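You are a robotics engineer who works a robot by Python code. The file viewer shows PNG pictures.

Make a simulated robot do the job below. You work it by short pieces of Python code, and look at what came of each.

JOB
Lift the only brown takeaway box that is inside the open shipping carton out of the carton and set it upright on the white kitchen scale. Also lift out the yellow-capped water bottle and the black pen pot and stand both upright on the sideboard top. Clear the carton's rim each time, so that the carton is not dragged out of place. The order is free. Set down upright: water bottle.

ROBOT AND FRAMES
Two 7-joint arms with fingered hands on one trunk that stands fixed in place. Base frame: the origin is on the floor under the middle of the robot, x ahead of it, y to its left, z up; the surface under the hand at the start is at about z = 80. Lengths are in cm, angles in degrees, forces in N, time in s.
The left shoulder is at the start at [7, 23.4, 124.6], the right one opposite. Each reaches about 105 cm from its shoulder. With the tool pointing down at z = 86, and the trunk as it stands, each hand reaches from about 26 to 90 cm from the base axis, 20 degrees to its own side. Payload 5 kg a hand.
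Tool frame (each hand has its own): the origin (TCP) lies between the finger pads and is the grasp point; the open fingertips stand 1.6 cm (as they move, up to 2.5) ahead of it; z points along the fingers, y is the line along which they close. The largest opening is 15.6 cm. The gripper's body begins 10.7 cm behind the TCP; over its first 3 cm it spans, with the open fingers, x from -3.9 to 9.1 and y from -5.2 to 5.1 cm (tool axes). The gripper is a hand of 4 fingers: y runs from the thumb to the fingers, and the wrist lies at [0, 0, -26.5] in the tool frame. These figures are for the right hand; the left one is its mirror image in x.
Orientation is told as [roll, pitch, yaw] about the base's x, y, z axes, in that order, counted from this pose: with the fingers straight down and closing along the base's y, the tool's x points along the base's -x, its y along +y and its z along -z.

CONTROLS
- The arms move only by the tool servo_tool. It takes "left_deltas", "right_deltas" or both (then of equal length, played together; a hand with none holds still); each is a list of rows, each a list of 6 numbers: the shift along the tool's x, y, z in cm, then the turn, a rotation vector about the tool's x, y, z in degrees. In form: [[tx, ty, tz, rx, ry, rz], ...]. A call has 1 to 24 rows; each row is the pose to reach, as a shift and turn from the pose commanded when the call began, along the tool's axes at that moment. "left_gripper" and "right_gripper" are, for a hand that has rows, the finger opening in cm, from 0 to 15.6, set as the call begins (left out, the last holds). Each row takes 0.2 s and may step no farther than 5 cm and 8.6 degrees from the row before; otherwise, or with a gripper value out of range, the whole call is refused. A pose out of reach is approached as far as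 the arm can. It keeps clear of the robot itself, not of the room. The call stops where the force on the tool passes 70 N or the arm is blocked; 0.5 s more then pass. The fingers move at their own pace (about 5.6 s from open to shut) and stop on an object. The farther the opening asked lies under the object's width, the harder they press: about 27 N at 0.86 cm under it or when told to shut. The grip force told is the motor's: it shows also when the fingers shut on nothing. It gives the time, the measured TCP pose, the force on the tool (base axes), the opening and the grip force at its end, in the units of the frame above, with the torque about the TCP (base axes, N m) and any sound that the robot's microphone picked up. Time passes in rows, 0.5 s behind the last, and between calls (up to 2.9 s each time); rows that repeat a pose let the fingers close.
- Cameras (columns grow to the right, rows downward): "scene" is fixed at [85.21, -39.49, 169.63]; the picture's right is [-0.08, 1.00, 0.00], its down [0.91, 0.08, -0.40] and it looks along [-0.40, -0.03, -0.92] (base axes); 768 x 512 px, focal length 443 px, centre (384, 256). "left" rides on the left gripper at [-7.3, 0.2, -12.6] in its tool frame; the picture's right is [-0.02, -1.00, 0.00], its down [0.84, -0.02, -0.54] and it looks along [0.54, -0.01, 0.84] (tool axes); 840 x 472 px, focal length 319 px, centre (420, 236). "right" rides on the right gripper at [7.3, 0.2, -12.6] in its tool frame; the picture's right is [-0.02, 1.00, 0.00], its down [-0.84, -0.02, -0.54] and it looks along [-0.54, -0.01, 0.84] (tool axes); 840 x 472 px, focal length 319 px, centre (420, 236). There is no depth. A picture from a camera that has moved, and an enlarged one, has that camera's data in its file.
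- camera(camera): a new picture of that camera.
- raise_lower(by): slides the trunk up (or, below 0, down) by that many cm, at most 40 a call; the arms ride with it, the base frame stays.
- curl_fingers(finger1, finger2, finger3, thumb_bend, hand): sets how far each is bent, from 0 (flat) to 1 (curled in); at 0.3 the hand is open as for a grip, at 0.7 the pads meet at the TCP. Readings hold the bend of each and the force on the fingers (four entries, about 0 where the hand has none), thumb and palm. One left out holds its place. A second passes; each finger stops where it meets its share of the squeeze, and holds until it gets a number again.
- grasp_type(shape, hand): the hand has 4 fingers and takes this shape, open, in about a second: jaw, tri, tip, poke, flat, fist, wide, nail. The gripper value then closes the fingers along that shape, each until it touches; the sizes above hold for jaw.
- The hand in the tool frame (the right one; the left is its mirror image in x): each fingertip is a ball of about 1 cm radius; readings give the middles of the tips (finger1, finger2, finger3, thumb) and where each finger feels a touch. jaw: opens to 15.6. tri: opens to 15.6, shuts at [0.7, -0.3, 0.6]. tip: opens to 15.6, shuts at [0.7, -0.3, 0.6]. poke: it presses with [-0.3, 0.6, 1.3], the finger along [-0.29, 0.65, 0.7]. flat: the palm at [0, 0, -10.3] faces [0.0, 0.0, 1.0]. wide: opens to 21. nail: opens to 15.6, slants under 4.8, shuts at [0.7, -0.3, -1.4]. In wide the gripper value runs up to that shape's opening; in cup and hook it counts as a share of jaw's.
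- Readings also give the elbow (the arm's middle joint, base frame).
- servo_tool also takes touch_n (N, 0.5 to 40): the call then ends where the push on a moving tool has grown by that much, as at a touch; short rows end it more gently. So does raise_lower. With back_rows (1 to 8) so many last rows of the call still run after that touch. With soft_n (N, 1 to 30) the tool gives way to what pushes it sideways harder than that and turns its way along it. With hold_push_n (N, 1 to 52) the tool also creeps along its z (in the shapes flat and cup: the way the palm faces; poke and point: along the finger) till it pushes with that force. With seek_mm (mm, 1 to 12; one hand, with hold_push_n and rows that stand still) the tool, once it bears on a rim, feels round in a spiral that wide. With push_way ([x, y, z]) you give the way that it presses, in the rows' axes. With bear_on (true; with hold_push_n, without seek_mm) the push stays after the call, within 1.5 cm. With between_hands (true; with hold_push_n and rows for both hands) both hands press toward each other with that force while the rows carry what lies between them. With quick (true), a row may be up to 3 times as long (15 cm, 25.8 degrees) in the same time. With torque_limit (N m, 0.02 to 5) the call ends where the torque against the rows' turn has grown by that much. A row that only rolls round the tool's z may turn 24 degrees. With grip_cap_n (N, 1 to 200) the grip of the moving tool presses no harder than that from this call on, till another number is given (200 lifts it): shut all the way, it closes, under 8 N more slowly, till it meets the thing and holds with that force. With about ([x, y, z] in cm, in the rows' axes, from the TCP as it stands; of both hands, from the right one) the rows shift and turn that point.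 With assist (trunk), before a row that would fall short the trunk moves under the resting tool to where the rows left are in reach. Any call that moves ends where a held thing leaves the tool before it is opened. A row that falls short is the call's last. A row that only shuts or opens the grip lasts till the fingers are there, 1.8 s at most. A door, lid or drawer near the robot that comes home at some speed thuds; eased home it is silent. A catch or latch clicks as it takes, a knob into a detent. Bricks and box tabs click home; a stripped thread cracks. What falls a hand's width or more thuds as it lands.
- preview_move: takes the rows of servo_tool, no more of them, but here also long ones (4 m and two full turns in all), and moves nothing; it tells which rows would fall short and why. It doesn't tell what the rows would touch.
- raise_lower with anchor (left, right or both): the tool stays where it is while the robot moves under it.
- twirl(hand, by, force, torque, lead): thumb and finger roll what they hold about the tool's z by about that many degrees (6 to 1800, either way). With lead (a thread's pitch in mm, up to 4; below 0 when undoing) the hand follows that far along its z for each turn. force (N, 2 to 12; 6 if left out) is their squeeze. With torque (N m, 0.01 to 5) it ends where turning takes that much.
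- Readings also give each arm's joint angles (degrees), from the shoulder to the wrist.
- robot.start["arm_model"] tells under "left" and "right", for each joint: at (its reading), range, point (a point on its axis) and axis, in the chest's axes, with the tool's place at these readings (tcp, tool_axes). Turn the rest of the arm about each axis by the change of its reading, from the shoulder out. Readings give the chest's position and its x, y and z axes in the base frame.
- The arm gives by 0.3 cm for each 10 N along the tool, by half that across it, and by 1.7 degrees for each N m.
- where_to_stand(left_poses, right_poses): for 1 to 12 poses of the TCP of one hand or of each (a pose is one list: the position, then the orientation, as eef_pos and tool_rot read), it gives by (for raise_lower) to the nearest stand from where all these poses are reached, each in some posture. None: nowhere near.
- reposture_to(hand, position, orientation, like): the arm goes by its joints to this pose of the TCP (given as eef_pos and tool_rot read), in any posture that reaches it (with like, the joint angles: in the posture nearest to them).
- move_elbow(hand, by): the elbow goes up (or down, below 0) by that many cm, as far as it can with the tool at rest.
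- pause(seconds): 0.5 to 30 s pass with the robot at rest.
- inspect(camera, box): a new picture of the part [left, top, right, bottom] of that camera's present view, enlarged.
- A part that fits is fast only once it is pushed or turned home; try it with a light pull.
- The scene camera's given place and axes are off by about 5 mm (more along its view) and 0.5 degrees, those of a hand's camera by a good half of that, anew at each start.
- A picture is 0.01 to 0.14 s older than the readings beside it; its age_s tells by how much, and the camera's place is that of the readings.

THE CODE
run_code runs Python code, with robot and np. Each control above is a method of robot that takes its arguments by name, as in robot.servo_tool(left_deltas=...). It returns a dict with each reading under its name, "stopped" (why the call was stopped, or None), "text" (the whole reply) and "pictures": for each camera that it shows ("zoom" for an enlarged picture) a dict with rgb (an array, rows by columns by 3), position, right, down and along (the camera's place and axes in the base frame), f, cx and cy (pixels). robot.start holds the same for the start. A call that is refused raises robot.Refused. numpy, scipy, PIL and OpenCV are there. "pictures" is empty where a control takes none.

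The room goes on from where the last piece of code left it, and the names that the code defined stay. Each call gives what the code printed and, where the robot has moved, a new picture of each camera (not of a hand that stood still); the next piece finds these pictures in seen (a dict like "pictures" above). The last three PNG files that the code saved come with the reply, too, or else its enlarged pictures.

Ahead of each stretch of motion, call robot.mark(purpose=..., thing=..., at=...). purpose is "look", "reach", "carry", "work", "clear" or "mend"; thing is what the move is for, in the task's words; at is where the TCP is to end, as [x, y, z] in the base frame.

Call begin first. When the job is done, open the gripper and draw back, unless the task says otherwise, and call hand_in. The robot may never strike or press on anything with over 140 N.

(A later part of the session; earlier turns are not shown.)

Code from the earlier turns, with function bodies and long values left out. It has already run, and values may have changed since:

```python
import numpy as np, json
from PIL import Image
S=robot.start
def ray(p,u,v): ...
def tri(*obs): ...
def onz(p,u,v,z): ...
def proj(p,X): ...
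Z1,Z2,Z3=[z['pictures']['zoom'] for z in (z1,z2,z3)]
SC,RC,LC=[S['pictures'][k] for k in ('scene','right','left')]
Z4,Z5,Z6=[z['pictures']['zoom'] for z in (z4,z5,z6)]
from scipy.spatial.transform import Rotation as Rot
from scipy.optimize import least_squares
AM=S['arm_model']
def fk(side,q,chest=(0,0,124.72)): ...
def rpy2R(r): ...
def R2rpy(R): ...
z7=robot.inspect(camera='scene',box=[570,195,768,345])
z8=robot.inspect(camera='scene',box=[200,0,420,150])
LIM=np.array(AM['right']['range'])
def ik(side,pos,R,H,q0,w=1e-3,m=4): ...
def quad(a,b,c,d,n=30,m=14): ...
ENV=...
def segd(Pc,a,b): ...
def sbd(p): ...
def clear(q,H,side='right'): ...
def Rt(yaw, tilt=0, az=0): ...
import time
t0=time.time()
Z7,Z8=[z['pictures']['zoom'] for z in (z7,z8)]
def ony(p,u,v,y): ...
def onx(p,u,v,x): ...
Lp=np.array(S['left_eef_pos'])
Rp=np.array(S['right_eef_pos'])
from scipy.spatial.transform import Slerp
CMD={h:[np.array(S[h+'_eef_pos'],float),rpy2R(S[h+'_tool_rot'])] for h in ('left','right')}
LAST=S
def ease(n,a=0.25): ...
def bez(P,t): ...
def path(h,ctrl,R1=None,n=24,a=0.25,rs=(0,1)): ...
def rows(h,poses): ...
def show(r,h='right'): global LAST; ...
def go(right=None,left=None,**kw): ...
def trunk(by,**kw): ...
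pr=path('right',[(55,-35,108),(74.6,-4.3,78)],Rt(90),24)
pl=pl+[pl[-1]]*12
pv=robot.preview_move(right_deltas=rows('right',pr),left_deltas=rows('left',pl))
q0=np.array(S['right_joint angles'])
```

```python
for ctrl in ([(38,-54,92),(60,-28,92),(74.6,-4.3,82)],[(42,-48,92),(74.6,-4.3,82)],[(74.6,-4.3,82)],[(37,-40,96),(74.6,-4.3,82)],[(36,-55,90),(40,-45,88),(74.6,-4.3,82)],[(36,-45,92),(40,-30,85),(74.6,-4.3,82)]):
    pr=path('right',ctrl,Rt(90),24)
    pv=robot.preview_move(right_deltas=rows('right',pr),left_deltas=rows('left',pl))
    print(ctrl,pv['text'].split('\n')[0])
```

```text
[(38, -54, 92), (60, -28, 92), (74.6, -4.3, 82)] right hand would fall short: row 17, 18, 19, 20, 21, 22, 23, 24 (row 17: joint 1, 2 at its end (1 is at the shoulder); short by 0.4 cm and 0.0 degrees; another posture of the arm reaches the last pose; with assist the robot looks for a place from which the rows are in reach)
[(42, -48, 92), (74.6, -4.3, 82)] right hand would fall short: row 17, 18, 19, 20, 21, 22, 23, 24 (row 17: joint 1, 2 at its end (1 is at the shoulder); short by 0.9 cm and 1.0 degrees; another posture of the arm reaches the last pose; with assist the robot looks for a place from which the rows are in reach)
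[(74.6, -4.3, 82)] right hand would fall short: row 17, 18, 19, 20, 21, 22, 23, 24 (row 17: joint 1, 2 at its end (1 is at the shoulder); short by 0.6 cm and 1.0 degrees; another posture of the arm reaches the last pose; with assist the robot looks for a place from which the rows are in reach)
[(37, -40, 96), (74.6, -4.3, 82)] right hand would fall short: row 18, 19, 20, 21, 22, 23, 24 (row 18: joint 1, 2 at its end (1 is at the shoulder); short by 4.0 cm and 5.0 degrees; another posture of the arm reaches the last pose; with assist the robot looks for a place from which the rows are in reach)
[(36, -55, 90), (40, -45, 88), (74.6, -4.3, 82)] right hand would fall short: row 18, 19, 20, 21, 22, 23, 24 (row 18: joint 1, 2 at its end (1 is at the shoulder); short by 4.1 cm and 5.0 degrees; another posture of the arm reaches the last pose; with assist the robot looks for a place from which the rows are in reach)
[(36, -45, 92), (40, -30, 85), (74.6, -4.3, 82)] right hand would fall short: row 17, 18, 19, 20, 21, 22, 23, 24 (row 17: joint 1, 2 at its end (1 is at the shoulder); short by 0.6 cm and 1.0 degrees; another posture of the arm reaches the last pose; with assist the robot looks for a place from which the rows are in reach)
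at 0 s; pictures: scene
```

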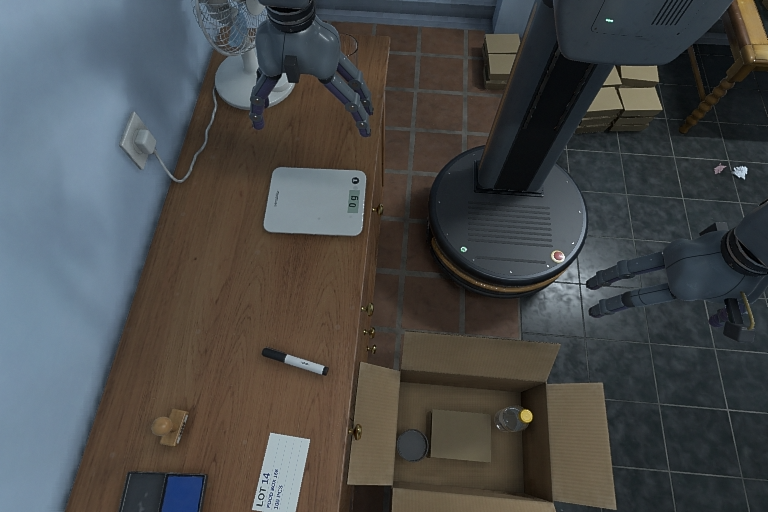

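```python
def ikfix(pos,R,H,q0,j,val):
    def f(q):
        p,Rq,_,_=fk('right',q,(0,0,H))
        return np.r_[p-pos,Rot.from_matrix(Rq@R.T).as_rotvec()*40,(q[j]-val)]
    s=least_squares(f,np.array(q0,float));return s.x,np.linalg.norm(s.fun)
tg=np.array([74.6,-4.3,88])
q1,e=ik('right',tg,Rt(90),124.72,[95,10,-120,45,-65,70,20]);print(q1)
for mid,yaw in [((44,-44,110),20),((47,-38,109),30),((50,-33,108),35)]:
    qm,e=ikfix(np.array(mid),Rt(yaw),124.72,q0,0,-63)
    print(mid,qm,e)
    for t in np.linspace(0,1,11):
        p,R,P,A=fk('right',qm+(q1-qm)*t)
        tips=[p+R@[sx*3.3,sy*7,1.6] for sx in(-1,1) for sy in(-1,1)]+[p+R@[9.1,0,-11]]
        print('  ',round(t,1),p,R[:,2],'dev',round(segd(p[None],np.array(mid,float),tg),1),'sb',round(min(map(sbd,tips)),1),'elbow',P[3],'wrist',P[5])
```

```text
[  95.95   12.86 -121.79   49.71  -64.79   71.38   31.  ]
(44, -44, 110) [-63.    82.97  80.46 112.37 -86.29 107.19  86.18] 2.1895512365573426e-11
   0.0 [ 44. -44. 110.] [-0. -0. -1.] dev 0.0 sb 28.4 elbow [  6.26 -58.6  123.76] wrist [ 44.   -44.   136.46]
   0.1 [ 44.06 -46.68 105.16] [-0.01  0.2  -0.98] dev 5.5 sb 22.1 elbow [  3.87 -58.12 119.63] wrist [ 44.23 -51.94 131.09]
   0.2 [ 45.24 -45.84  99.14] [ 0.01  0.41 -0.91] dev 10.4 sb 14.5 elbow [  3.61 -56.89 114.33] wrist [ 45.07 -56.73 123.26]
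   0.3 [ 47.99 -40.87  93.23] [ 0.   0.6 -0.8] dev 13.4 sb 7.4 elbow [  5.85 -54.87 108.93] wrist [ 47.87 -56.77 114.39]
   0.4 [ 51.76 -32.13  88.82] [-0.04  0.74 -0.68] dev 13.8 sb 10.5 elbow [ 10.47 -52.08 104.56] wrist [ 52.83 -51.62 106.69]
   0.5 [ 55.24 -20.99  86.51] [-0.13  0.8  -0.58] dev 12.5 sb 16.3 elbow [ 16.85 -48.64 102.2 ] wrist [ 58.78 -42.18 101.96]
   0.6 [57.34 -9.68 85.65] [-0.25  0.79 -0.57] dev 13.2 sb 24.6 elbow [ 24.05 -44.72 102.45] wrist [ 63.97 -30.47 100.61]
   0.7 [58.3  -0.73 84.9 ] [-0.34  0.69 -0.64] dev 16.1 sb 32.8 elbow [ 31.   -40.55 105.44] wrist [ 67.38 -19.01 101.75]
   0.8 [60.06  3.65 83.62] [-0.35  0.52 -0.78] dev 17.1 sb 37.7 elbow [ 36.73 -36.33 110.88] wrist [ 69.42 -10.1  104.2 ]
   0.9 [65.16  2.32 83.36] [-0.24  0.28 -0.93] dev 12.4 sb 38.7 elbow [ 40.5  -32.25 118.19] wrist [ 71.52  -5.16 107.93]
   1.0 [74.6 -4.3 88. ] [-0.  0. -1.] dev 0.0 sb 38.2 elbow [ 41.85 -28.43 126.63] wrist [ 74.6   -4.3  114.46]
(47, -38, 109) [-63.    91.58  76.86 112.48 -83.92 102.51  84.64] 3.703890218474697e-14
   0.0 [ 47. -38. 109.] [-0. -0. -1.] dev 0.0 sb 27.4 elbow [ 11.03 -58.37 125.97] wrist [ 47.   -38.   135.46]
   0.1 [ 46.95 -42.98 105.29] [-0.01  0.16 -0.99] dev 6.2 sb 22.5 elbow [  7.38 -58.56 122.67] wrist [ 47.32 -47.26 131.4 ]
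   0.2 [ 47.34 -44.45  99.91] [-0.    0.36 -0.93] dev 11.2 sb 15.7 elbow [  5.76 -57.89 117.67] wrist [ 47.41 -53.87 124.63]
   0.3 [ 49.08 -41.47  93.89] [ 0.    0.54 -0.84] dev 14.7 sb 8.4 elbow [  6.76 -56.27 112.07] wrist [ 48.98 -55.85 116.11]
   0.4 [ 52.13 -34.14  88.82] [-0.03  0.69 -0.72] dev 15.5 sb 8.2 elbow [ 10.44 -53.72 107.12] wrist [ 52.83 -52.38 107.97]
   0.5 [ 55.41 -23.74  85.72] [-0.11  0.77 -0.63] dev 14.1 sb 14.3 elbow [ 16.28 -50.34 104.  ] wrist [ 58.21 -44.12 102.37]
   0.6 [ 57.71 -12.53  84.41] [-0.22  0.77 -0.6 ] dev 13.2 sb 21.9 elbow [ 23.31 -46.32 103.51] wrist [ 63.45 -32.95 100.24]
   0.7 [58.94 -3.21 83.71] [-0.31  0.69 -0.65] dev 15.0 sb 30.3 elbow [ 30.38 -41.89 105.92] wrist [ 67.23 -21.42 101.03]
   0.8 [60.72  1.85 82.85] [-0.34  0.52 -0.78] dev 16.0 sb 35.8 elbow [ 36.35 -37.3  111.02] wrist [ 69.59 -11.98 103.6 ]
   0.9 [65.56  1.37 83.07] [-0.23  0.29 -0.93] dev 11.8 sb 37.7 elbow [ 40.36 -32.77 118.2 ] wrist [ 71.73  -6.19 107.66]
   1.0 [74.6 -4.3 88. ] [-0.  0. -1.] dev 0.0 sb 38.2 elbow [ 41.85 -28.43 126.63] wrist [ 74.6   -4.3  114.46]
(50, -33, 108) [-63.   100.41  73.59 110.33 -81.96  97.89  85.6 ] 7.87882470227413e-14
   0.0 [ 50. -33. 108.] [-0. -0. -1.] dev 0.0 sb 27.0 elbow [ 15.82 -57.32 128.21] wrist [ 50.   -33.   134.46]
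   0.1 [ 50.03 -40.51 105.29] [-0.01  0.12 -0.99] dev 8.0 sb 22.8 elbow [ 10.98 -58.38 125.83] wrist [ 50.37 -43.71 131.55]
   0.2 [ 49.69 -44.41 100.48] [-0.    0.29 -0.96] dev 13.7 sb 16.7 elbow [  8.   -58.43 121.21] wrist [ 49.7  -52.17 125.77]
   0.3 [ 50.41 -43.42  94.32] [ 0.01  0.48 -0.88] dev 17.2 sb 9.2 elbow [  7.72 -57.37 115.43] wrist [ 50.06 -56.04 117.57]
   0.4 [ 52.7  -37.41  88.53] [-0.    0.63 -0.77] dev 18.6 sb 4.8 elbow [ 10.4  -55.18 109.9 ] wrist [ 52.81 -54.15 109.01]
   0.5 [ 55.77 -27.57  84.62] [-0.07  0.73 -0.68] dev 17.0 sb 12.0 elbow [ 15.65 -51.95 105.98] wrist [ 57.64 -46.92 102.57]
   0.6 [ 58.31 -16.24  82.87] [-0.18  0.75 -0.64] dev 14.5 sb 18.6 elbow [ 22.51 -47.88 104.69] wrist [ 62.97 -36.13  99.69]
   0.7 [59.84 -6.3  82.3 ] [-0.28  0.68 -0.68] dev 14.2 sb 27.3 elbow [ 29.69 -43.24 106.47] wrist [ 67.18 -24.37 100.19]
   0.8 [61.65 -0.33 81.99] [-0.31  0.52 -0.79] dev 14.7 sb 33.6 elbow [ 35.93 -38.29 111.18] wrist [ 69.9  -14.2  102.95]
   0.9 [66.12  0.25 82.78] [-0.22  0.29 -0.93] dev 10.9 sb 36.5 elbow [ 40.2  -33.29 118.2 ] wrist [ 72.05  -7.38 107.42]
   1.0 [74.6 -4.3 88. ] [-0.  0. -1.] dev 0.0 sb 38.2 elbow [ 41.85 -28.43 126.63] wrist [ 74.6   -4.3  114.46]
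at 0 s; pictures: none, as the robot has not moved
```

```python
robot.mark(purpose='reach',thing='yellow-capped water bottle',at=[74.6,-4.3,43.5])
pr=path('right',[(45,-42,113)],Rt(25),11)
pl=path('left',[(54,33,105.7)],None,11)
r=go(right=pr,left=pl,right_gripper=8.0)
qm=np.array(r['right_joint angles']);H=r['chest position'][2]
q1,e=ik('right',tg,Rt(90),H,[95,10,-120,45,-65,70,20])
worst=99
for t in np.linspace(0,1,21):
    p,R,P,A=fk('right',qm+(q1-qm)*t,(0,0,H))
    worst=min(worst,min(map(sbd,[p+R@[sx*3.3,sy*7,1.6] for sx in(-1,1) for sy in(-1,1)]+[p+R@[9.1,0,-11]])))
print('worst',worst,r['left_eef_pos'],r['left_elbow'])
if worst>6 and not r['stopped']:
    try:
        r=robot.reposture_to(hand='right',position=tg.tolist(),orientation=[0,0,90],like=[float(x) for x in q1]);show(r)
        CMD['right']=[tg.copy(),Rt(90)]
    except robot.Refused as ex: print('refused',ex)
```

```text
stopped None t 2.6 H [-0.06, 0.01, 124.74]
  eef_pos [44.85, -42.01, 113.14]
  tool_rot [0.0, -0.1, 25.0]
  force [0.5, -0.3, -0.2]
  ft_torque [-0.01, -0.02, -0.04]
  opening 7.98
  gripper_force 0.0
  finger forces [0.1, 0.0, 0.0, 0.0, 0.0, 0.0]
  fingertips [[2.17, 4.91, 0.57], [-2.14, 4.92, 0.61], [-2.21, -4.89, 0.66], [2.23, -5.01, 0.56]]
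  joint angles [-48.4, 87.0, 69.4, 111.1, -84.0, 110.1, 84.5]
  elbow [8.68, -58.62, 124.62]
  clear {'near': 76.4, 'sbflap': 80.0, 'lflap': 97.2, 'sb': 44.6}
worst 10.006602245222103 [53.81, 32.9, 105.78] [19.88, 56.17, 123.4]
stopped None t 10.6 H [-0.04, -0.02, 124.41]
  eef_pos [74.59, -4.22, 88.04]
  tool_rot [0.1, 0.2, 89.9]
  force [0.7, 0.2, 0.3]
  ft_torque [0.01, 0.0, -0.03]
  opening 7.98
  gripper_force 0.1
  finger forces [0.0, 0.0, 0.0, 0.0, 0.1, 0.0]
  fingertips [[2.17, 4.91, 0.57], [-2.14, 4.92, 0.61], [-2.21, -4.89, 0.66], [2.23, -5.01, 0.56]]
  joint angles [95.6, 13.0, -120.4, 49.6, -66.2, 72.2, 31.4]
  elbow [41.77, -28.92, 126.39]
  clear {'near': 52.8, 'sbflap': 64.4, 'lflap': 55.3, 'sb': 48.6}
at 11 s; pictures: scene, right, left
```

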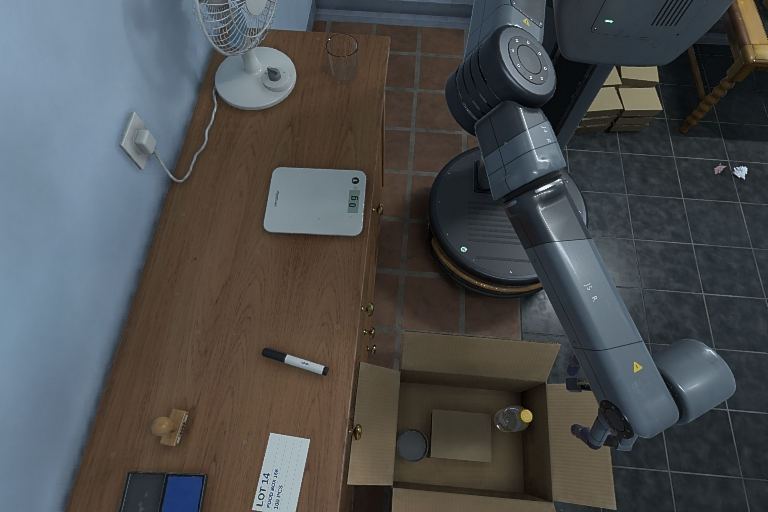

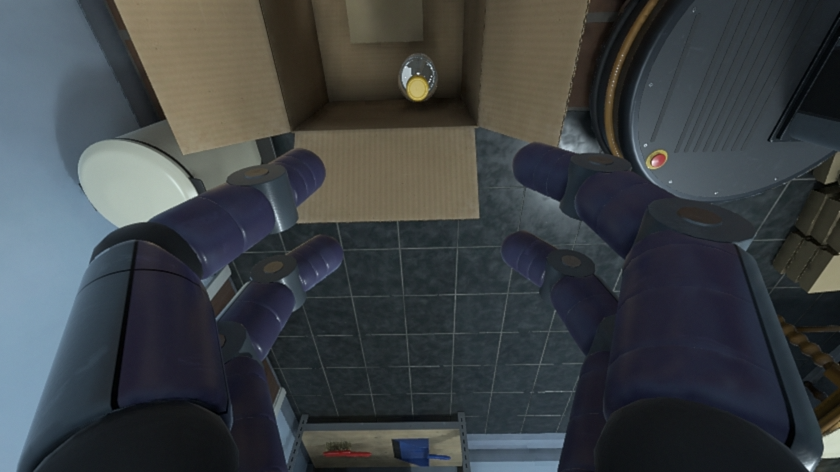

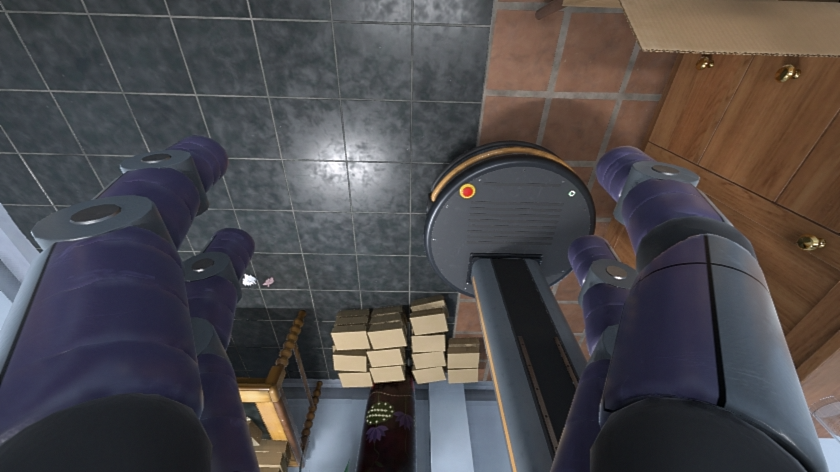

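```python
R1=seen['right'];S1=seen['scene']
print({a:b for a,b in R1.items() if a!='rgb'})
za=robot.inspect(camera='right',box=[270,0,520,140])['pictures']['zoom']
zb=robot.inspect(camera='scene',box=[540,320,750,460])['pictures']['zoom']
q=LAST['right_joint angles'];p,R,P,A=fk('right',q,LAST['chest position'])
print(p,P,[proj(S1,x) for x in P],proj(S1,P[4]+28.73*A[4]))
def raydist(cam,u,v,a,d):
    o,e=ray(cam,u,v);n=np.cross(e,d);n/=np.linalg.norm(n);return round(float((o-a)@n),2)
print([raydist(S1,u,v,P[4],A[4]) for u,v in [(548,300),(610,272),(585,380),(645,345),(486,172),(560,150),(508,212),(572,182)]])
print('knuckles',[ony(R1,u,v,-4.22-3.3)-np.array(LAST['right_eef_pos']) for u,v in [(750,228),(700,217),(627,165),(596,162),(228,180),(92,255)]])
```

```text
{'position': array([ 74.34, -11.61, 100.49]), 'right': array([-1.  ,  0.03,  0.  ]), 'down': array([0.02, 0.84, 0.54]), 'along': array([ 0.01,  0.54, -0.84]), 'f': 319.0, 'cx': 420.0, 'cy': 236.0, 'age_s': 0.044}
[74.57 -4.26 87.98] [[  6.94 -15.69 124.42]
 [  6.94 -23.35 124.42]
 [ 17.16 -25.73 125.42]
 [ 41.81 -28.5  126.18]
 [ 54.72 -24.16 123.29]
 [ 74.56  -4.17 114.44]
 [ 74.56  -4.19 108.94]] [array([571.3, -63.2]), array([523.7, -65.7]), array([512.5, -31.3]), array([498.2,  88. ]), array([530.2, 188.7]), array([682.1, 379.9]), array([656.3, 385.7])] [637.7 406.1]
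[3.86, -3.81, 4.09, -3.67, 3.79, -4.87, 3.53, -4.49]
knuckles [array([-7.84, -3.3 ,  6.1 ]), array([-7.1 , -3.3 ,  5.54]), array([-7.26, -3.3 ,  1.92]), array([-6.37, -3.3 ,  1.55]), array([ 6.37, -3.3 ,  2.33]), array([ 7.32, -3.3 ,  6.58])]
at 11 s; pictures: 029_zoom.png, 030_zoom.png
```

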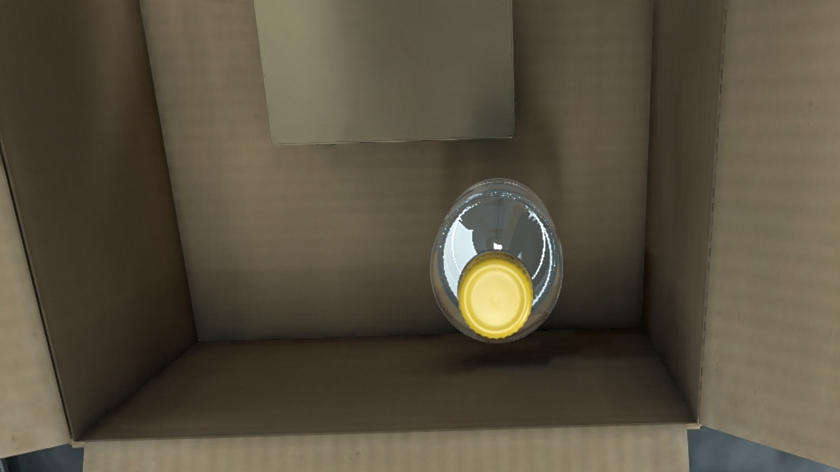

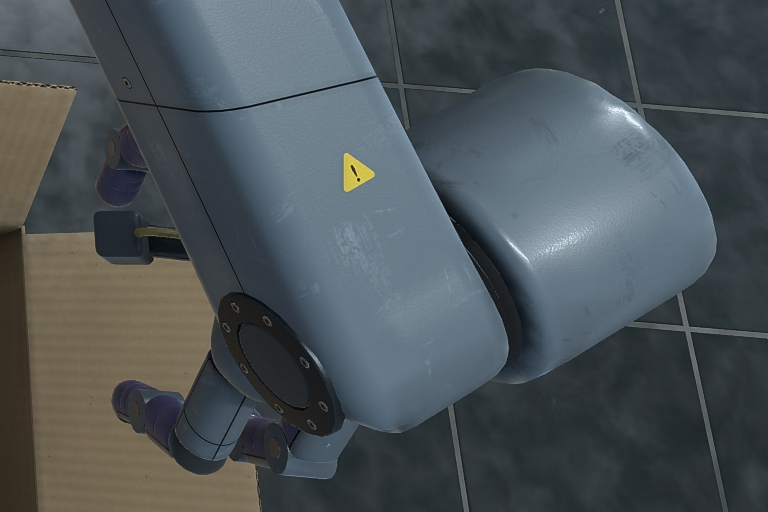

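```python
print('cap',tri((Z4,678,166),(Z5,708,259),(za,495,300)),tri((Z5,708,259),(za,495,300)),onz(za,495,300,51.5))
print('rim near/left',tri((Z1,551,165),(Z3,161,84),(za,697,424)),onz(za,697,424,52.4),onz(za,722,0,52.4))
print('rim far/left',tri((Z1,568,484),(za,75,441)),onz(za,75,441,52.4))
print('floor near/left',tri((Z1,482,192),(za,643,327)),'far',tri((Z1,492,461),(za,197,341),(Z5,533,329)))
print('box far left',tri((Z4,510,387),(Z5,427,285),(za,273,145)),onz(za,273,145,35.7))
print('box near left',tri((Z4,508,156),(za,514,137)),onz(za,514,137,35.7),onz(za,512,0,35.7),onz(za,254,0,35.7))
for zz in (43,44,45,46): print(zz,onz(za,430,268,zz),onz(za,563,268,zz))
print('bottom',onz(za,499,178,31))
import cv2
im=Z5['rgb'].copy()
for zz in (40,42,44,46,48,50):
    for sx in (-1,1):
        c=proj(Z5,np.array([74.3,-4.1,zz])+sx*3.2*np.array([0.74,-0.67,0]));cv2.circle(im,tuple(int(x) for x in c),2,(255,0,0),-1);cv2.putText(im,str(zz),(int(c[0])+sx*-22-8,int(c[1])+4),0,0.4,(255,255,0),1)
Image.fromarray(im[80:320,470:780]).resize((930,720),Image.LANCZOS).save('b.png')
```

```text
cap (array([74.67, -4.38, 51.66]), [0.21, 0.54, 0.33]) (array([74.59, -4.34, 51.79]), [0.43, 0.43]) [74.88 -4.62 51.5 ]
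rim near/left (array([66.32,  0.89, 52.02]), [0.34, 0.6, 0.37]) [66.21  0.47 52.4 ] [ 66.35 -14.47  52.4 ]
rim far/left (array([93.05,  0.14, 53.69]), [0.03, 0.03]) [93.55  0.44 52.4 ]
floor near/left (array([66.38, -0.18, 32.35]), [0.01, 0.01]) far (array([93.  ,  0.48, 30.8 ]), [0.26, 0.47, 0.72])
box far left (array([86.02, -9.77, 36.02]), [0.25, 0.6, 0.35]) [ 86.3  -10.04  35.7 ]
box near left (array([ 73.8 , -10.09,  36.7 ]), [0.04, 0.04]) [ 73.83 -10.05  35.7 ] [ 73.8  -15.74  35.7 ] [ 86.35 -16.09  35.7 ]
43 [78.08 -4.91 43.  ] [71.63 -4.74 43.  ]
44 [78.02 -5.03 44.  ] [71.68 -4.86 44.  ]
45 [77.95 -5.15 45.  ] [71.73 -4.98 45.  ]
46 [77.89 -5.26 46.  ] [71.77 -5.1  46.  ]
bottom [74.68 -7.99 31.  ]
at 11 s; pictures: b.png
```

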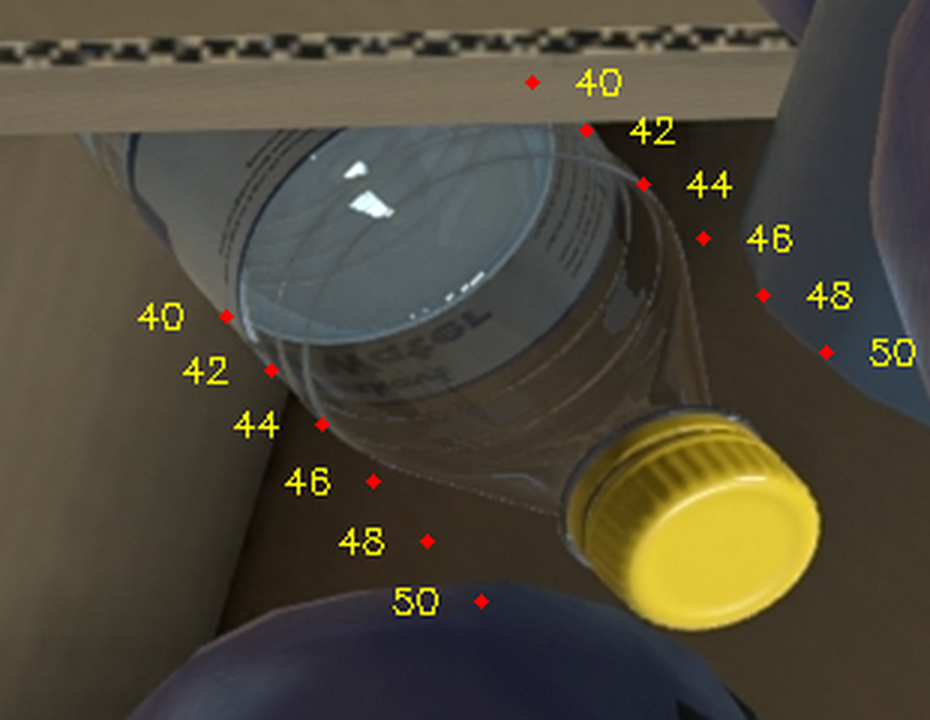

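```python
robot.mark(purpose='reach',thing='yellow-capped water bottle',at=[74.8,-4.5,42.6])
r=trunk(-33)
```

```text
stopped None t 15.4 H [0.0, -0.1, 91.98]
  eef_pos [74.62, -4.3, 55.04]
  tool_rot [0.1, 0.2, 89.9]
  force [-0.2, -0.6, -0.2]
  ft_torque [0.06, -0.04, -0.03]
  opening 7.98
  gripper_force 0.1
  finger forces [0.1, 0.1, 0.0, 0.1, 0.1, 0.0]
  fingertips [[2.17, 4.91, 0.57], [-2.14, 4.92, 0.61], [-2.21, -4.89, 0.66], [2.23, -5.01, 0.56]]
  joint angles [94.9, 13.0, -119.7, 49.2, -66.9, 72.4, 31.4]
  elbow [41.85, -28.28, 93.34]
  clear {'near': 22.5, 'sbflap': 37.7, 'lflap': 25.5, 'sb': 21.7}
at 15 s; pictures: scene, right, left
```

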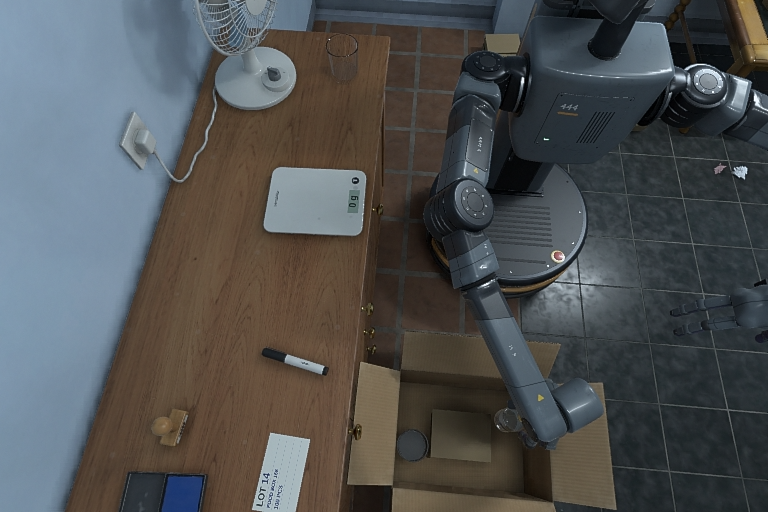

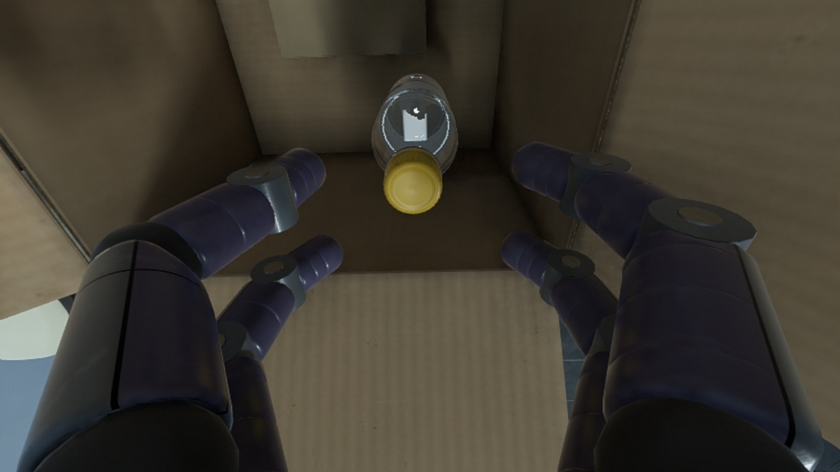

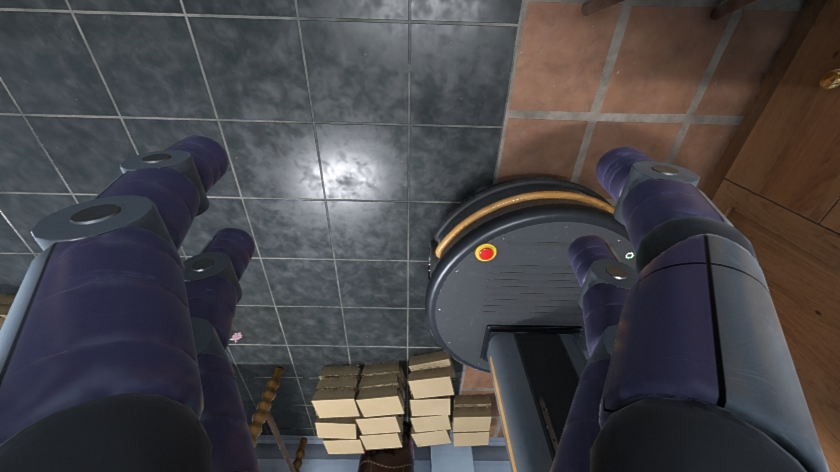

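```python
R2=seen['right']
print('cap',tri((za,495,300),(R2,412.5,187),(Z5,708,259)),tri((za,495,300),(R2,412.5,187)),onz(R2,412.5,187,51.6))
# cap width in both views -> height
w1=(533-457)/za['f'];w2=(441.5-383.5)/R2['f']
for zz in (50.5,51,51.5,52):
    X=np.array([74.8,-4.5,zz]);print(zz,w1*((X-za['position'])@za['along']),w2*((X-R2['position'])@R2['along']))
print('near rim',onz(R2,633,0,52.4),onz(R2,568,245,52.4),'left rim',onz(R2,420,272,52.4),'far rim',onz(R2,90,255,52.4))
print('floor',tri((za,643,327),(R2,493,148),(Z1,482,192)),tri((za,197,341),(R2,262,154),(Z5,533,329)),onz(R2,493,148,30.5),onz(R2,262,154,30.5))
print('box',tri((za,273,145),(R2,281,57),(Z5,427,285)),tri((za,273,145),(R2,281,57)),onz(R2,281,57,35.8),onz(R2,426,53,35.8))
Tp=np.array(LAST['right_eef_pos']);TR=rpy2R(LAST['right_tool_rot'])
print([proj(R2,Tp+TR@np.array(t)) for t in LAST['right_fingertips']])
```

```text
cap (array([74.73, -4.3 , 51.6 ]), [0.36, 0.21, 0.53]) (array([74.88, -4.74, 52.39]), [0.01, 0.01]) [74.92 -4.39 51.6 ]
50.5 3.2520596417242023 3.312069818181817
51 3.2222708751632765 3.235651636363636
51.5 3.192482108602351 3.1592334545454537
52 3.162693342041426 3.082815272727272
near rim [ 66.1  -12.31  52.4 ] [66.03 -0.87 52.4 ] left rim [74.65  0.89 52.4 ] far rim [94.02 -0.95 52.4 ]
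floor (array([66.33, -0.13, 32.02]), [0.03, 0.05, 0.04]) (array([92.76,  0.28, 31.31]), [0.46, 0.28, 0.72]) [65.97  0.31 30.5 ] [93.31  0.29 30.5 ]
box (array([85.9 , -9.83, 36.49]), [0.34, 0.27, 0.6]) (array([ 86.13, -10.01,  36.6 ]), [0.05, 0.05]) [86.42 -9.91 35.8 ] [73.8  -9.88 35.8 ]
[array([530.5, 167.2]), array([516.5, 248.5]), array([323.7, 253. ]), array([301. , 171.5])]
at 15 s; pictures: none, as the robot has not moved
```

```python
robot.mark(purpose='reach',thing='yellow-capped water bottle',at=[74.95,-4.4,42.8])
r=go(right=path('right',[(74.95,-4.4,52),(74.95,-4.4,42.8)],Rt(90),10),right_gripper=7.5,touch_n=4)
if not r['stopped']:
    r=go(right=[tuple(CMD['right'])]*4,right_gripper=0,grip_cap_n=14)
    print(r['text'])
```

```text
stopped None t 20.9 H [-0.01, -0.09, 91.98]
  eef_pos [74.91, -4.42, 42.74]
  tool_rot [0.2, 0.2, 89.9]
  force [0.1, 0.4, 0.4]
  ft_torque [-0.01, -0.03, 0.01]
  opening 7.54
  gripper_force 0.1
  finger forces [0.0, 0.1, 0.0, 0.0, 0.0, 0.0]
  fingertips [[2.19, 4.76, 0.58], [-2.19, 4.71, 0.64], [-2.14, -4.65, 0.58], [2.21, -4.79, 0.66]]
  joint angles [82.4, 7.1, -120.6, 36.2, -68.1, 65.9, 26.4]
  elbow [41.62, -24.87, 85.72]
  clear {'near': 12.7, 'sbflap': 30.5, 'lflap': 16.2, 'sb': 20.7}
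stopped None t 23.7 H [0.02, -0.1, 91.97]
  eef_pos [74.92, -4.43, 42.71]
  tool_rot [0.1, 0.2, 89.9]
  force [0.4, 0.0, -0.2]
  ft_torque [0.01, 0.02, 0.03]
  opening 4.32
  gripper_force 14.2
  finger forces [11.3, 10.7, 11.9, 0.1, 12.3, 0.0]
  fingertips [[2.19, 3.13, 0.66], [-2.26, 2.99, 0.61], [-2.18, -2.98, 0.6], [2.28, -2.99, 0.52]]
  joint angles [82.5, 7.2, -120.6, 36.2, -68.1, 65.9, 26.5]
  elbow [41.62, -24.87, 85.72]
right_touch [[1.75, 2.54, 0.54], [-1.71, 2.48, 0.62], [-1.66, -2.51, 0.56], [1.86, -2.51, 0.59]]
  clear {'near': 12.8, 'sbflap': 30.5, 'lflap': 16.4, 'sb': 20.6}
clock: 23.7
left_eef_pos: [54.13, 32.97, 72.86]
left_tool_rot: [0.0, 0.0, -0.1]
left_force: [-0.3, 0.3, 0.0]
left_mean force: [-0.02, -0.11, -0.07]
left_ft_torque: [0.0, -0.06, 0.02]
left_opening: 15.59
left_gripper_force: 0.1
left_shape: jaw
left_bend: [0.3, 0.3, 0.3, 0.3]
left_finger forces: [0.0, 0.1, 0.0, 0.0, 0.0, 0.0]
left_fingertips: [[-2.24, 8.83, 0.59], [2.24, 8.85, 0.65], [2.25, -8.76, 0.62], [-2.2, -8.87, 0.64]]
left_joint angles: [78.7, 73.8, -67.6, 103.9, -90.3, 102.0, -60.5]
left_elbow: [19.62, 56.28, 90.59]
right_eef_pos: [74.92, -4.43, 42.71]
right_tool_rot: [0.1, 0.2, 89.9]
right_force: [0.4, 0.0, -0.2]
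right_mean force: [0.03, -0.07, 0.13]
right_ft_torque: [0.01, 0.02, 0.03]
right_opening: 4.32
right_gripper_force: 14.2
right_shape: jaw
right_bend: [0.59, 0.6, 0.6, 0.59]
right_finger forces: [11.3, 10.7, 11.9, 0.1, 12.3, 0.0]
right_fingertips: [[2.19, 3.13, 0.66], [-2.26, 2.99, 0.61], [-2.18, -2.98, 0.6], [2.28, -2.99, 0.52]]
right_touch: [[1.75, 2.54, 0.54], [-1.71, 2.48, 0.62], [-1.66, -2.51, 0.56], [1.86, -2.51, 0.59]]
right_joint angles: [82.5, 7.2, -120.6, 36.2, -68.1, 65.9, 26.5]
right_elbow: [41.62, -24.87, 85.72]
right joints allow a turn about the tool's z of: [150.0, -200.0]
trunk travel left (down, up): [-30.2, 63.8]
chest position: [0.02, -0.1, 91.97]
chest axes: [[1.0, 0.0, -0.0005], [0.0, 1.0, -0.0002], [0.0005, 0.0002, 1.0]]
at 24 s; pictures: scene, right
```

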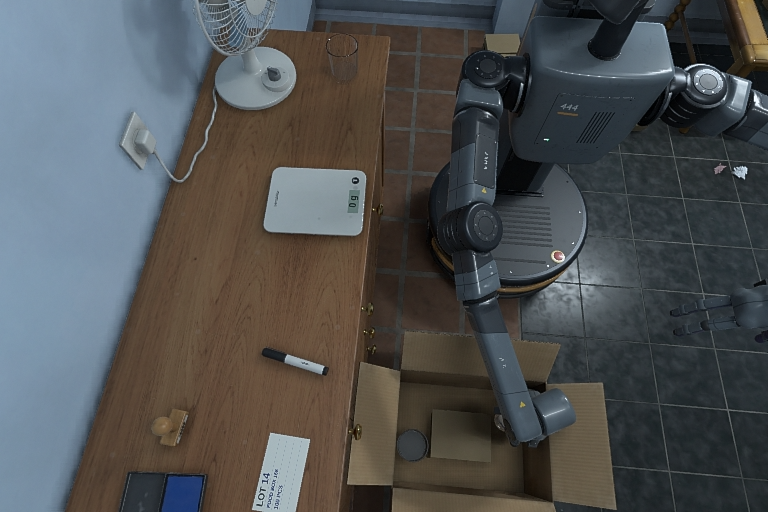

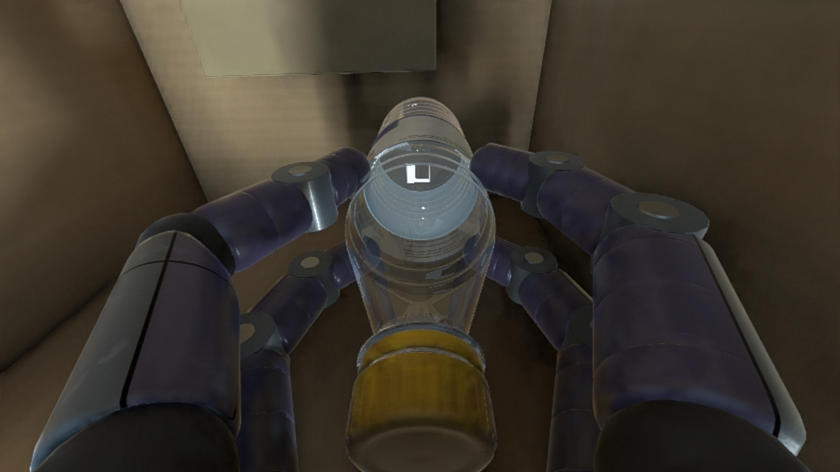

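```python
R3=seen['right']
print('box',tri((za,273,145),(R2,281,57),(R3,207,76)),tri((za,514,137),(R2,426,53),(R3,436,69)),onz(R3,207,76,36),onz(R3,436,69,36))
robot.mark(purpose='carry',thing='yellow-capped water bottle',at=[58,-73,92])
r=trunk(38)
pr=path('right',[(74,-12,101),(60,-66,104),(58,-73,94.5)],Rt(90),24)
print(np.array([p for p,_ in pr]))
print(robot.preview_move(right_deltas=rows('right',pr))['text'])
```

```text
box (array([86.1 , -9.97, 36.67]), [0.09, 0.02, 0.07]) (array([73.91, -9.97, 36.78]), [0.12, 0.1, 0.17]) [86.5  -9.83 36.  ] [74.04 -9.85 36.  ]
stopped None t 29.4 H [0.13, 0.06, 129.67]
  eef_pos [74.92, -4.47, 80.9]
  tool_rot [0.1, 0.2, 89.9]
  force [0.2, 0.1, -2.6]
  ft_torque [-0.04, -0.01, -0.02]
  opening 4.32
  gripper_force 14.0
  finger forces [11.1, 10.9, 11.8, 0.1, 12.3, 0.0]
  fingertips [[2.19, 3.13, 0.66], [-2.26, 2.99, 0.61], [-2.18, -2.98, 0.6], [2.28, -2.99, 0.52]]
  joint angles [83.3, 7.1, -122.4, 36.8, -66.3, 65.4, 26.5]
  elbow [41.34, -24.93, 123.43]
right_touch [[1.67, 2.63, 0.59], [-1.66, 2.49, 0.57], [-1.77, -2.41, 0.65], [1.84, -2.53, 0.65]]
  clear {'near': 46.2, 'sbflap': 58.5, 'lflap': 48.6, 'sb': 45.0}
[[ 74.92  -4.61  81.32]
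 [ 74.84  -5.15  82.46]
 [ 74.66  -6.16  84.12]
 [ 74.33  -7.81  86.17]
 [ 73.81 -10.23  88.43]
 [ 73.09 -13.46  90.7 ]
 [ 72.25 -17.06  92.66]
 [ 71.35 -20.81  94.29]
 [ 70.42 -24.66  95.65]
 [ 69.46 -28.57  96.77]
 [ 68.47 -32.54  97.69]
 [ 67.47 -36.53  98.43]
 [ 66.46 -40.55  99.  ]
 [ 65.43 -44.59  99.39]
 [ 64.4  -48.64  99.62]
 [ 63.36 -52.7   99.68]
 [ 62.31 -56.75  99.54]
 [ 61.26 -60.78  99.16]
 [ 60.25 -64.61  98.52]
 [ 59.43 -67.74  97.68]
 [ 58.79 -70.12  96.72]
 [ 58.35 -71.74  95.73]
 [ 58.1  -72.65  94.92]
 [ 58.   -73.    94.5 ]]
every row is in reach
right fingertips at the last pose, as now bent (base frame): [[54.9, -75.2, 93.9], [55.0, -70.8, 93.9], [61.0, -70.8, 93.9], [61.0, -75.3, 93.9]]
at 29 s; pictures: scene, right, left
```

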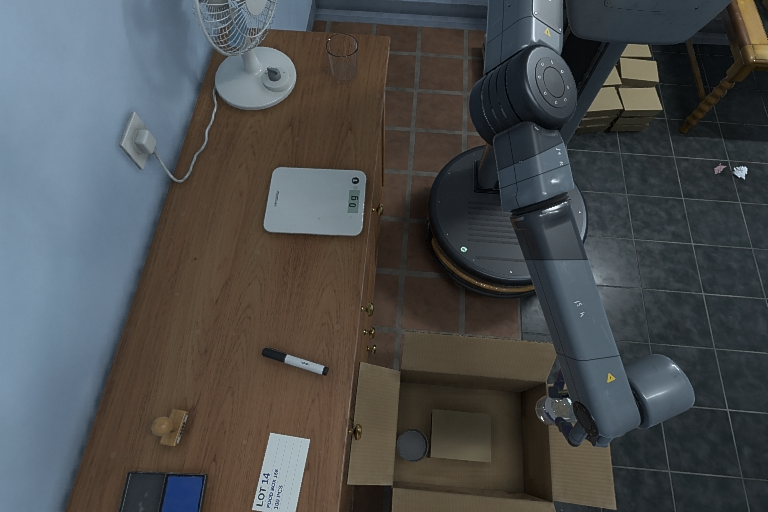

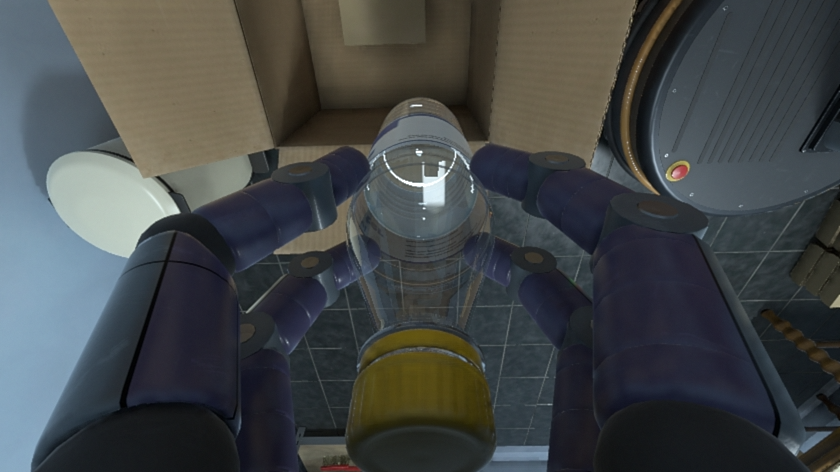

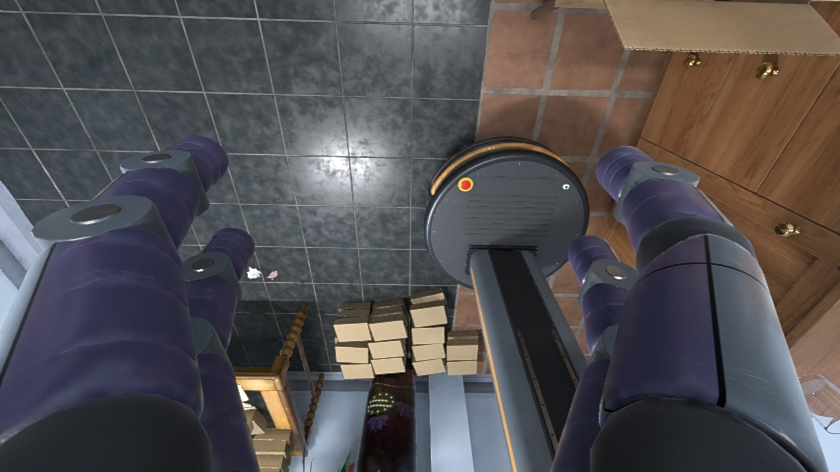

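```python
r=go(right=pr)
if not r['stopped']:
    p0,Rc=CMD['right']
    r=go(right=[(p0+[0,0,-0.3*(i+1)],Rc) for i in range(14)],touch_n=2.5)
```

```text
stopped None t 34.7 H [0.04, -0.11, 129.42]
  eef_pos [58.12, -73.05, 94.64]
  tool_rot [0.0, -0.1, 90.0]
  force [-0.3, -0.1, -2.4]
  ft_torque [0.04, 0.01, -0.02]
  opening 4.32
  gripper_force 14.3
  finger forces [11.5, 11.5, 12.8, 0.0, 12.9, 0.0]
  fingertips [[2.19, 3.13, 0.66], [-2.26, 2.99, 0.61], [-2.18, -2.98, 0.6], [2.24, -2.96, 0.61]]
  joint angles [100.8, 72.8, -122.5, 46.8, -72.1, 76.4, -29.0]
  elbow [20.14, -55.95, 130.18]
right_touch [[1.68, 2.58, 0.6], [-1.71, 2.55, 0.58], [-1.74, -2.5, 0.6], [1.76, -2.47, 0.65]]
  clear {'near': 67.8, 'sbflap': 65.7, 'lflap': 101.3, 'sb': 41.1}
resync right
stopped stopped in row 10 (right hand): the force on the tool changed by as much as was asked; the commanded pose now lies on the row's line, as far along as the tool got t 37.1 H [0.01, -0.09, 129.41]
  eef_pos [58.16, -73.02, 92.26]
  tool_rot [0.0, 0.0, 89.9]
  force [-0.5, -0.8, -1.6]
  ft_torque [-0.01, -0.01, -0.01]
  opening 4.32
  gripper_force 14.3
  finger forces [11.4, 11.3, 12.8, 0.0, 13.1, 0.0]
  fingertips [[2.19, 3.13, 0.66], [-2.26, 2.99, 0.61], [-2.18, -2.98, 0.6], [2.24, -2.96, 0.61]]
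  joint angles [97.2, 71.7, -122.2, 45.3, -70.0, 73.9, -29.8]
  elbow [20.88, -55.8, 129.44]
right_touch [[1.67, 2.64, 0.6], [-1.65, 2.54, 0.62], [-1.7, -2.53, 0.59], [1.85, -2.5, 0.62]]
  clear {'near': 65.9, 'sbflap': 63.6, 'lflap': 99.8, 'sb': 38.8}
at 37 s; pictures: scene, right
```

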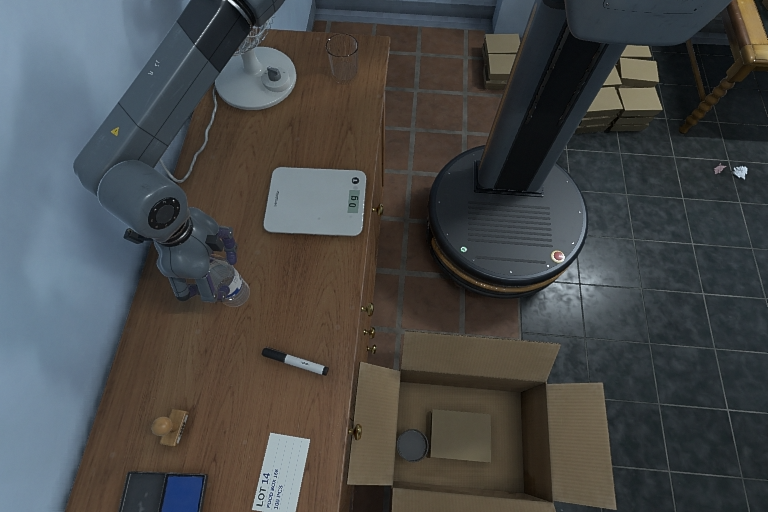

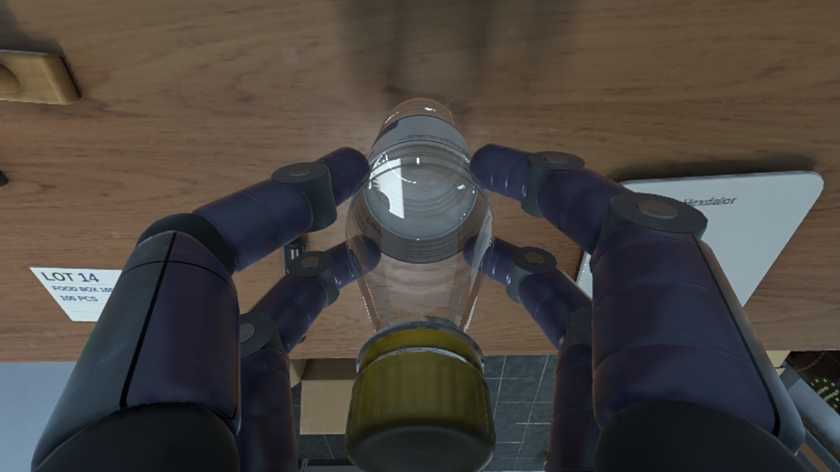

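```python
robot.mark(purpose='clear',thing='yellow-capped water bottle',at=[58.1,-73,105])
p0,Rc=CMD['right']
r=go(right=[(p0+[0,0,-0.08],Rc)]*3,right_gripper=9.5)
for Hh in (76,79,82,85):
    for q3 in (-122,-132,-143):
        for tilt in (0,4):
            q,e=ikfix(np.array([80.05,-18.15,34.8]),Rt(90,tilt),Hh,[92,8,q3,40,-50,60,15],2,q3)
            print(Hh,q3,tilt,q.round(0),round(e,2),clear(q,Hh)[0]['near'])
```

```text
stopped None t 38.9 H [-0.0, -0.06, 129.42]
  eef_pos [58.18, -73.02, 92.27]
  tool_rot [0.0, 0.0, 89.9]
  force [-0.2, 0.3, 0.9]
  ft_torque [-0.03, -0.02, 0.04]
  opening 9.45
  gripper_force 0.1
  finger forces [0.1, 0.0, 0.0, 0.0, 0.1, 0.1]
  fingertips [[2.23, 5.73, 0.55], [-2.11, 5.69, 0.61], [-2.23, -5.73, 0.76], [2.32, -5.67, 0.57]]
  joint angles [97.2, 71.7, -122.2, 45.4, -69.9, 73.9, -29.8]
  elbow [20.88, -55.8, 129.44]
  clear {'near': 65.9, 'sbflap': 63.6, 'lflap': 99.7, 'sb': 38.8}
76 -122 0 [  88.   17. -122.   34.  -63.   71.   13.] 0.0 4.7
76 -122 4 [  91.   21. -122.   42.  -66.   66.   17.] 0.0 4.9
76 -132 0 [  91.   15. -132.   35.  -53.   69.   12.] 0.0 5.5
76 -132 4 [  94.   19. -132.   43.  -57.   63.   16.] 0.0 5.8
76 -143 0 [  94.   13. -143.   36.  -42.   66.   10.] 0.0 6.4
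76 -143 4 [  98.   16. -143.   44.  -45.   60.   13.] 0.0 6.8
79 -122 0 [  85.   15. -122.   30.  -63.   70.   11.] 0.0 5.1
79 -122 4 [  87.   19. -122.   39.  -66.   64.   16.] 0.0 5.4
79 -132 0 [  88.   14. -132.   31.  -53.   68.   10.] 0.0 5.9
79 -132 4 [  91.   18. -132.   40.  -56.   61.   15.] 0.0 6.3
79 -143 0 [  90.   12. -143.   32.  -42.   65.    9.] 0.0 6.7
79 -143 4 [  94.   15. -143.   41.  -45.   58.   13.] 0.0 7.1
82 -122 0 [  82.   13. -122.   25.  -62.   69.    9.] 0.0 5.5
82 -122 4 [  84.   18. -122.   35.  -65.   63.   14.] 0.0 5.8
82 -132 0 [  84.   12. -132.   26.  -52.   67.    8.] 0.0 6.1
82 -132 4 [  87.   16. -132.   36.  -56.   60.   13.] 0.0 6.6
82 -143 0 [  86.   10. -143.   27.  -41.   65.    7.] 0.0 6.9
82 -143 4 [  90.   14. -143.   37.  -44.   57.   11.] 0.0 7.4
85 -122 0 [  77.    9. -122.   17.  -61.   68.    6.] 0.0 5.5
85 -122 4 [  81.   15. -122.   30.  -65.   61.   12.] 0.0 6.1
85 -132 0 [  79.    9. -132.   18.  -51.   67.    6.] 0.0 6.0
85 -132 4 [  83.   14. -132.   31.  -55.   59.   11.] 0.0 6.8
85 -143 0 [  81.    8. -143.   20.  -39.   65.    5.] 0.0 6.6
85 -143 4 [  86.   12. -143.   33.  -43.   57.   10.] 0.0 7.5
at 39 s; pictures: scene, right
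```

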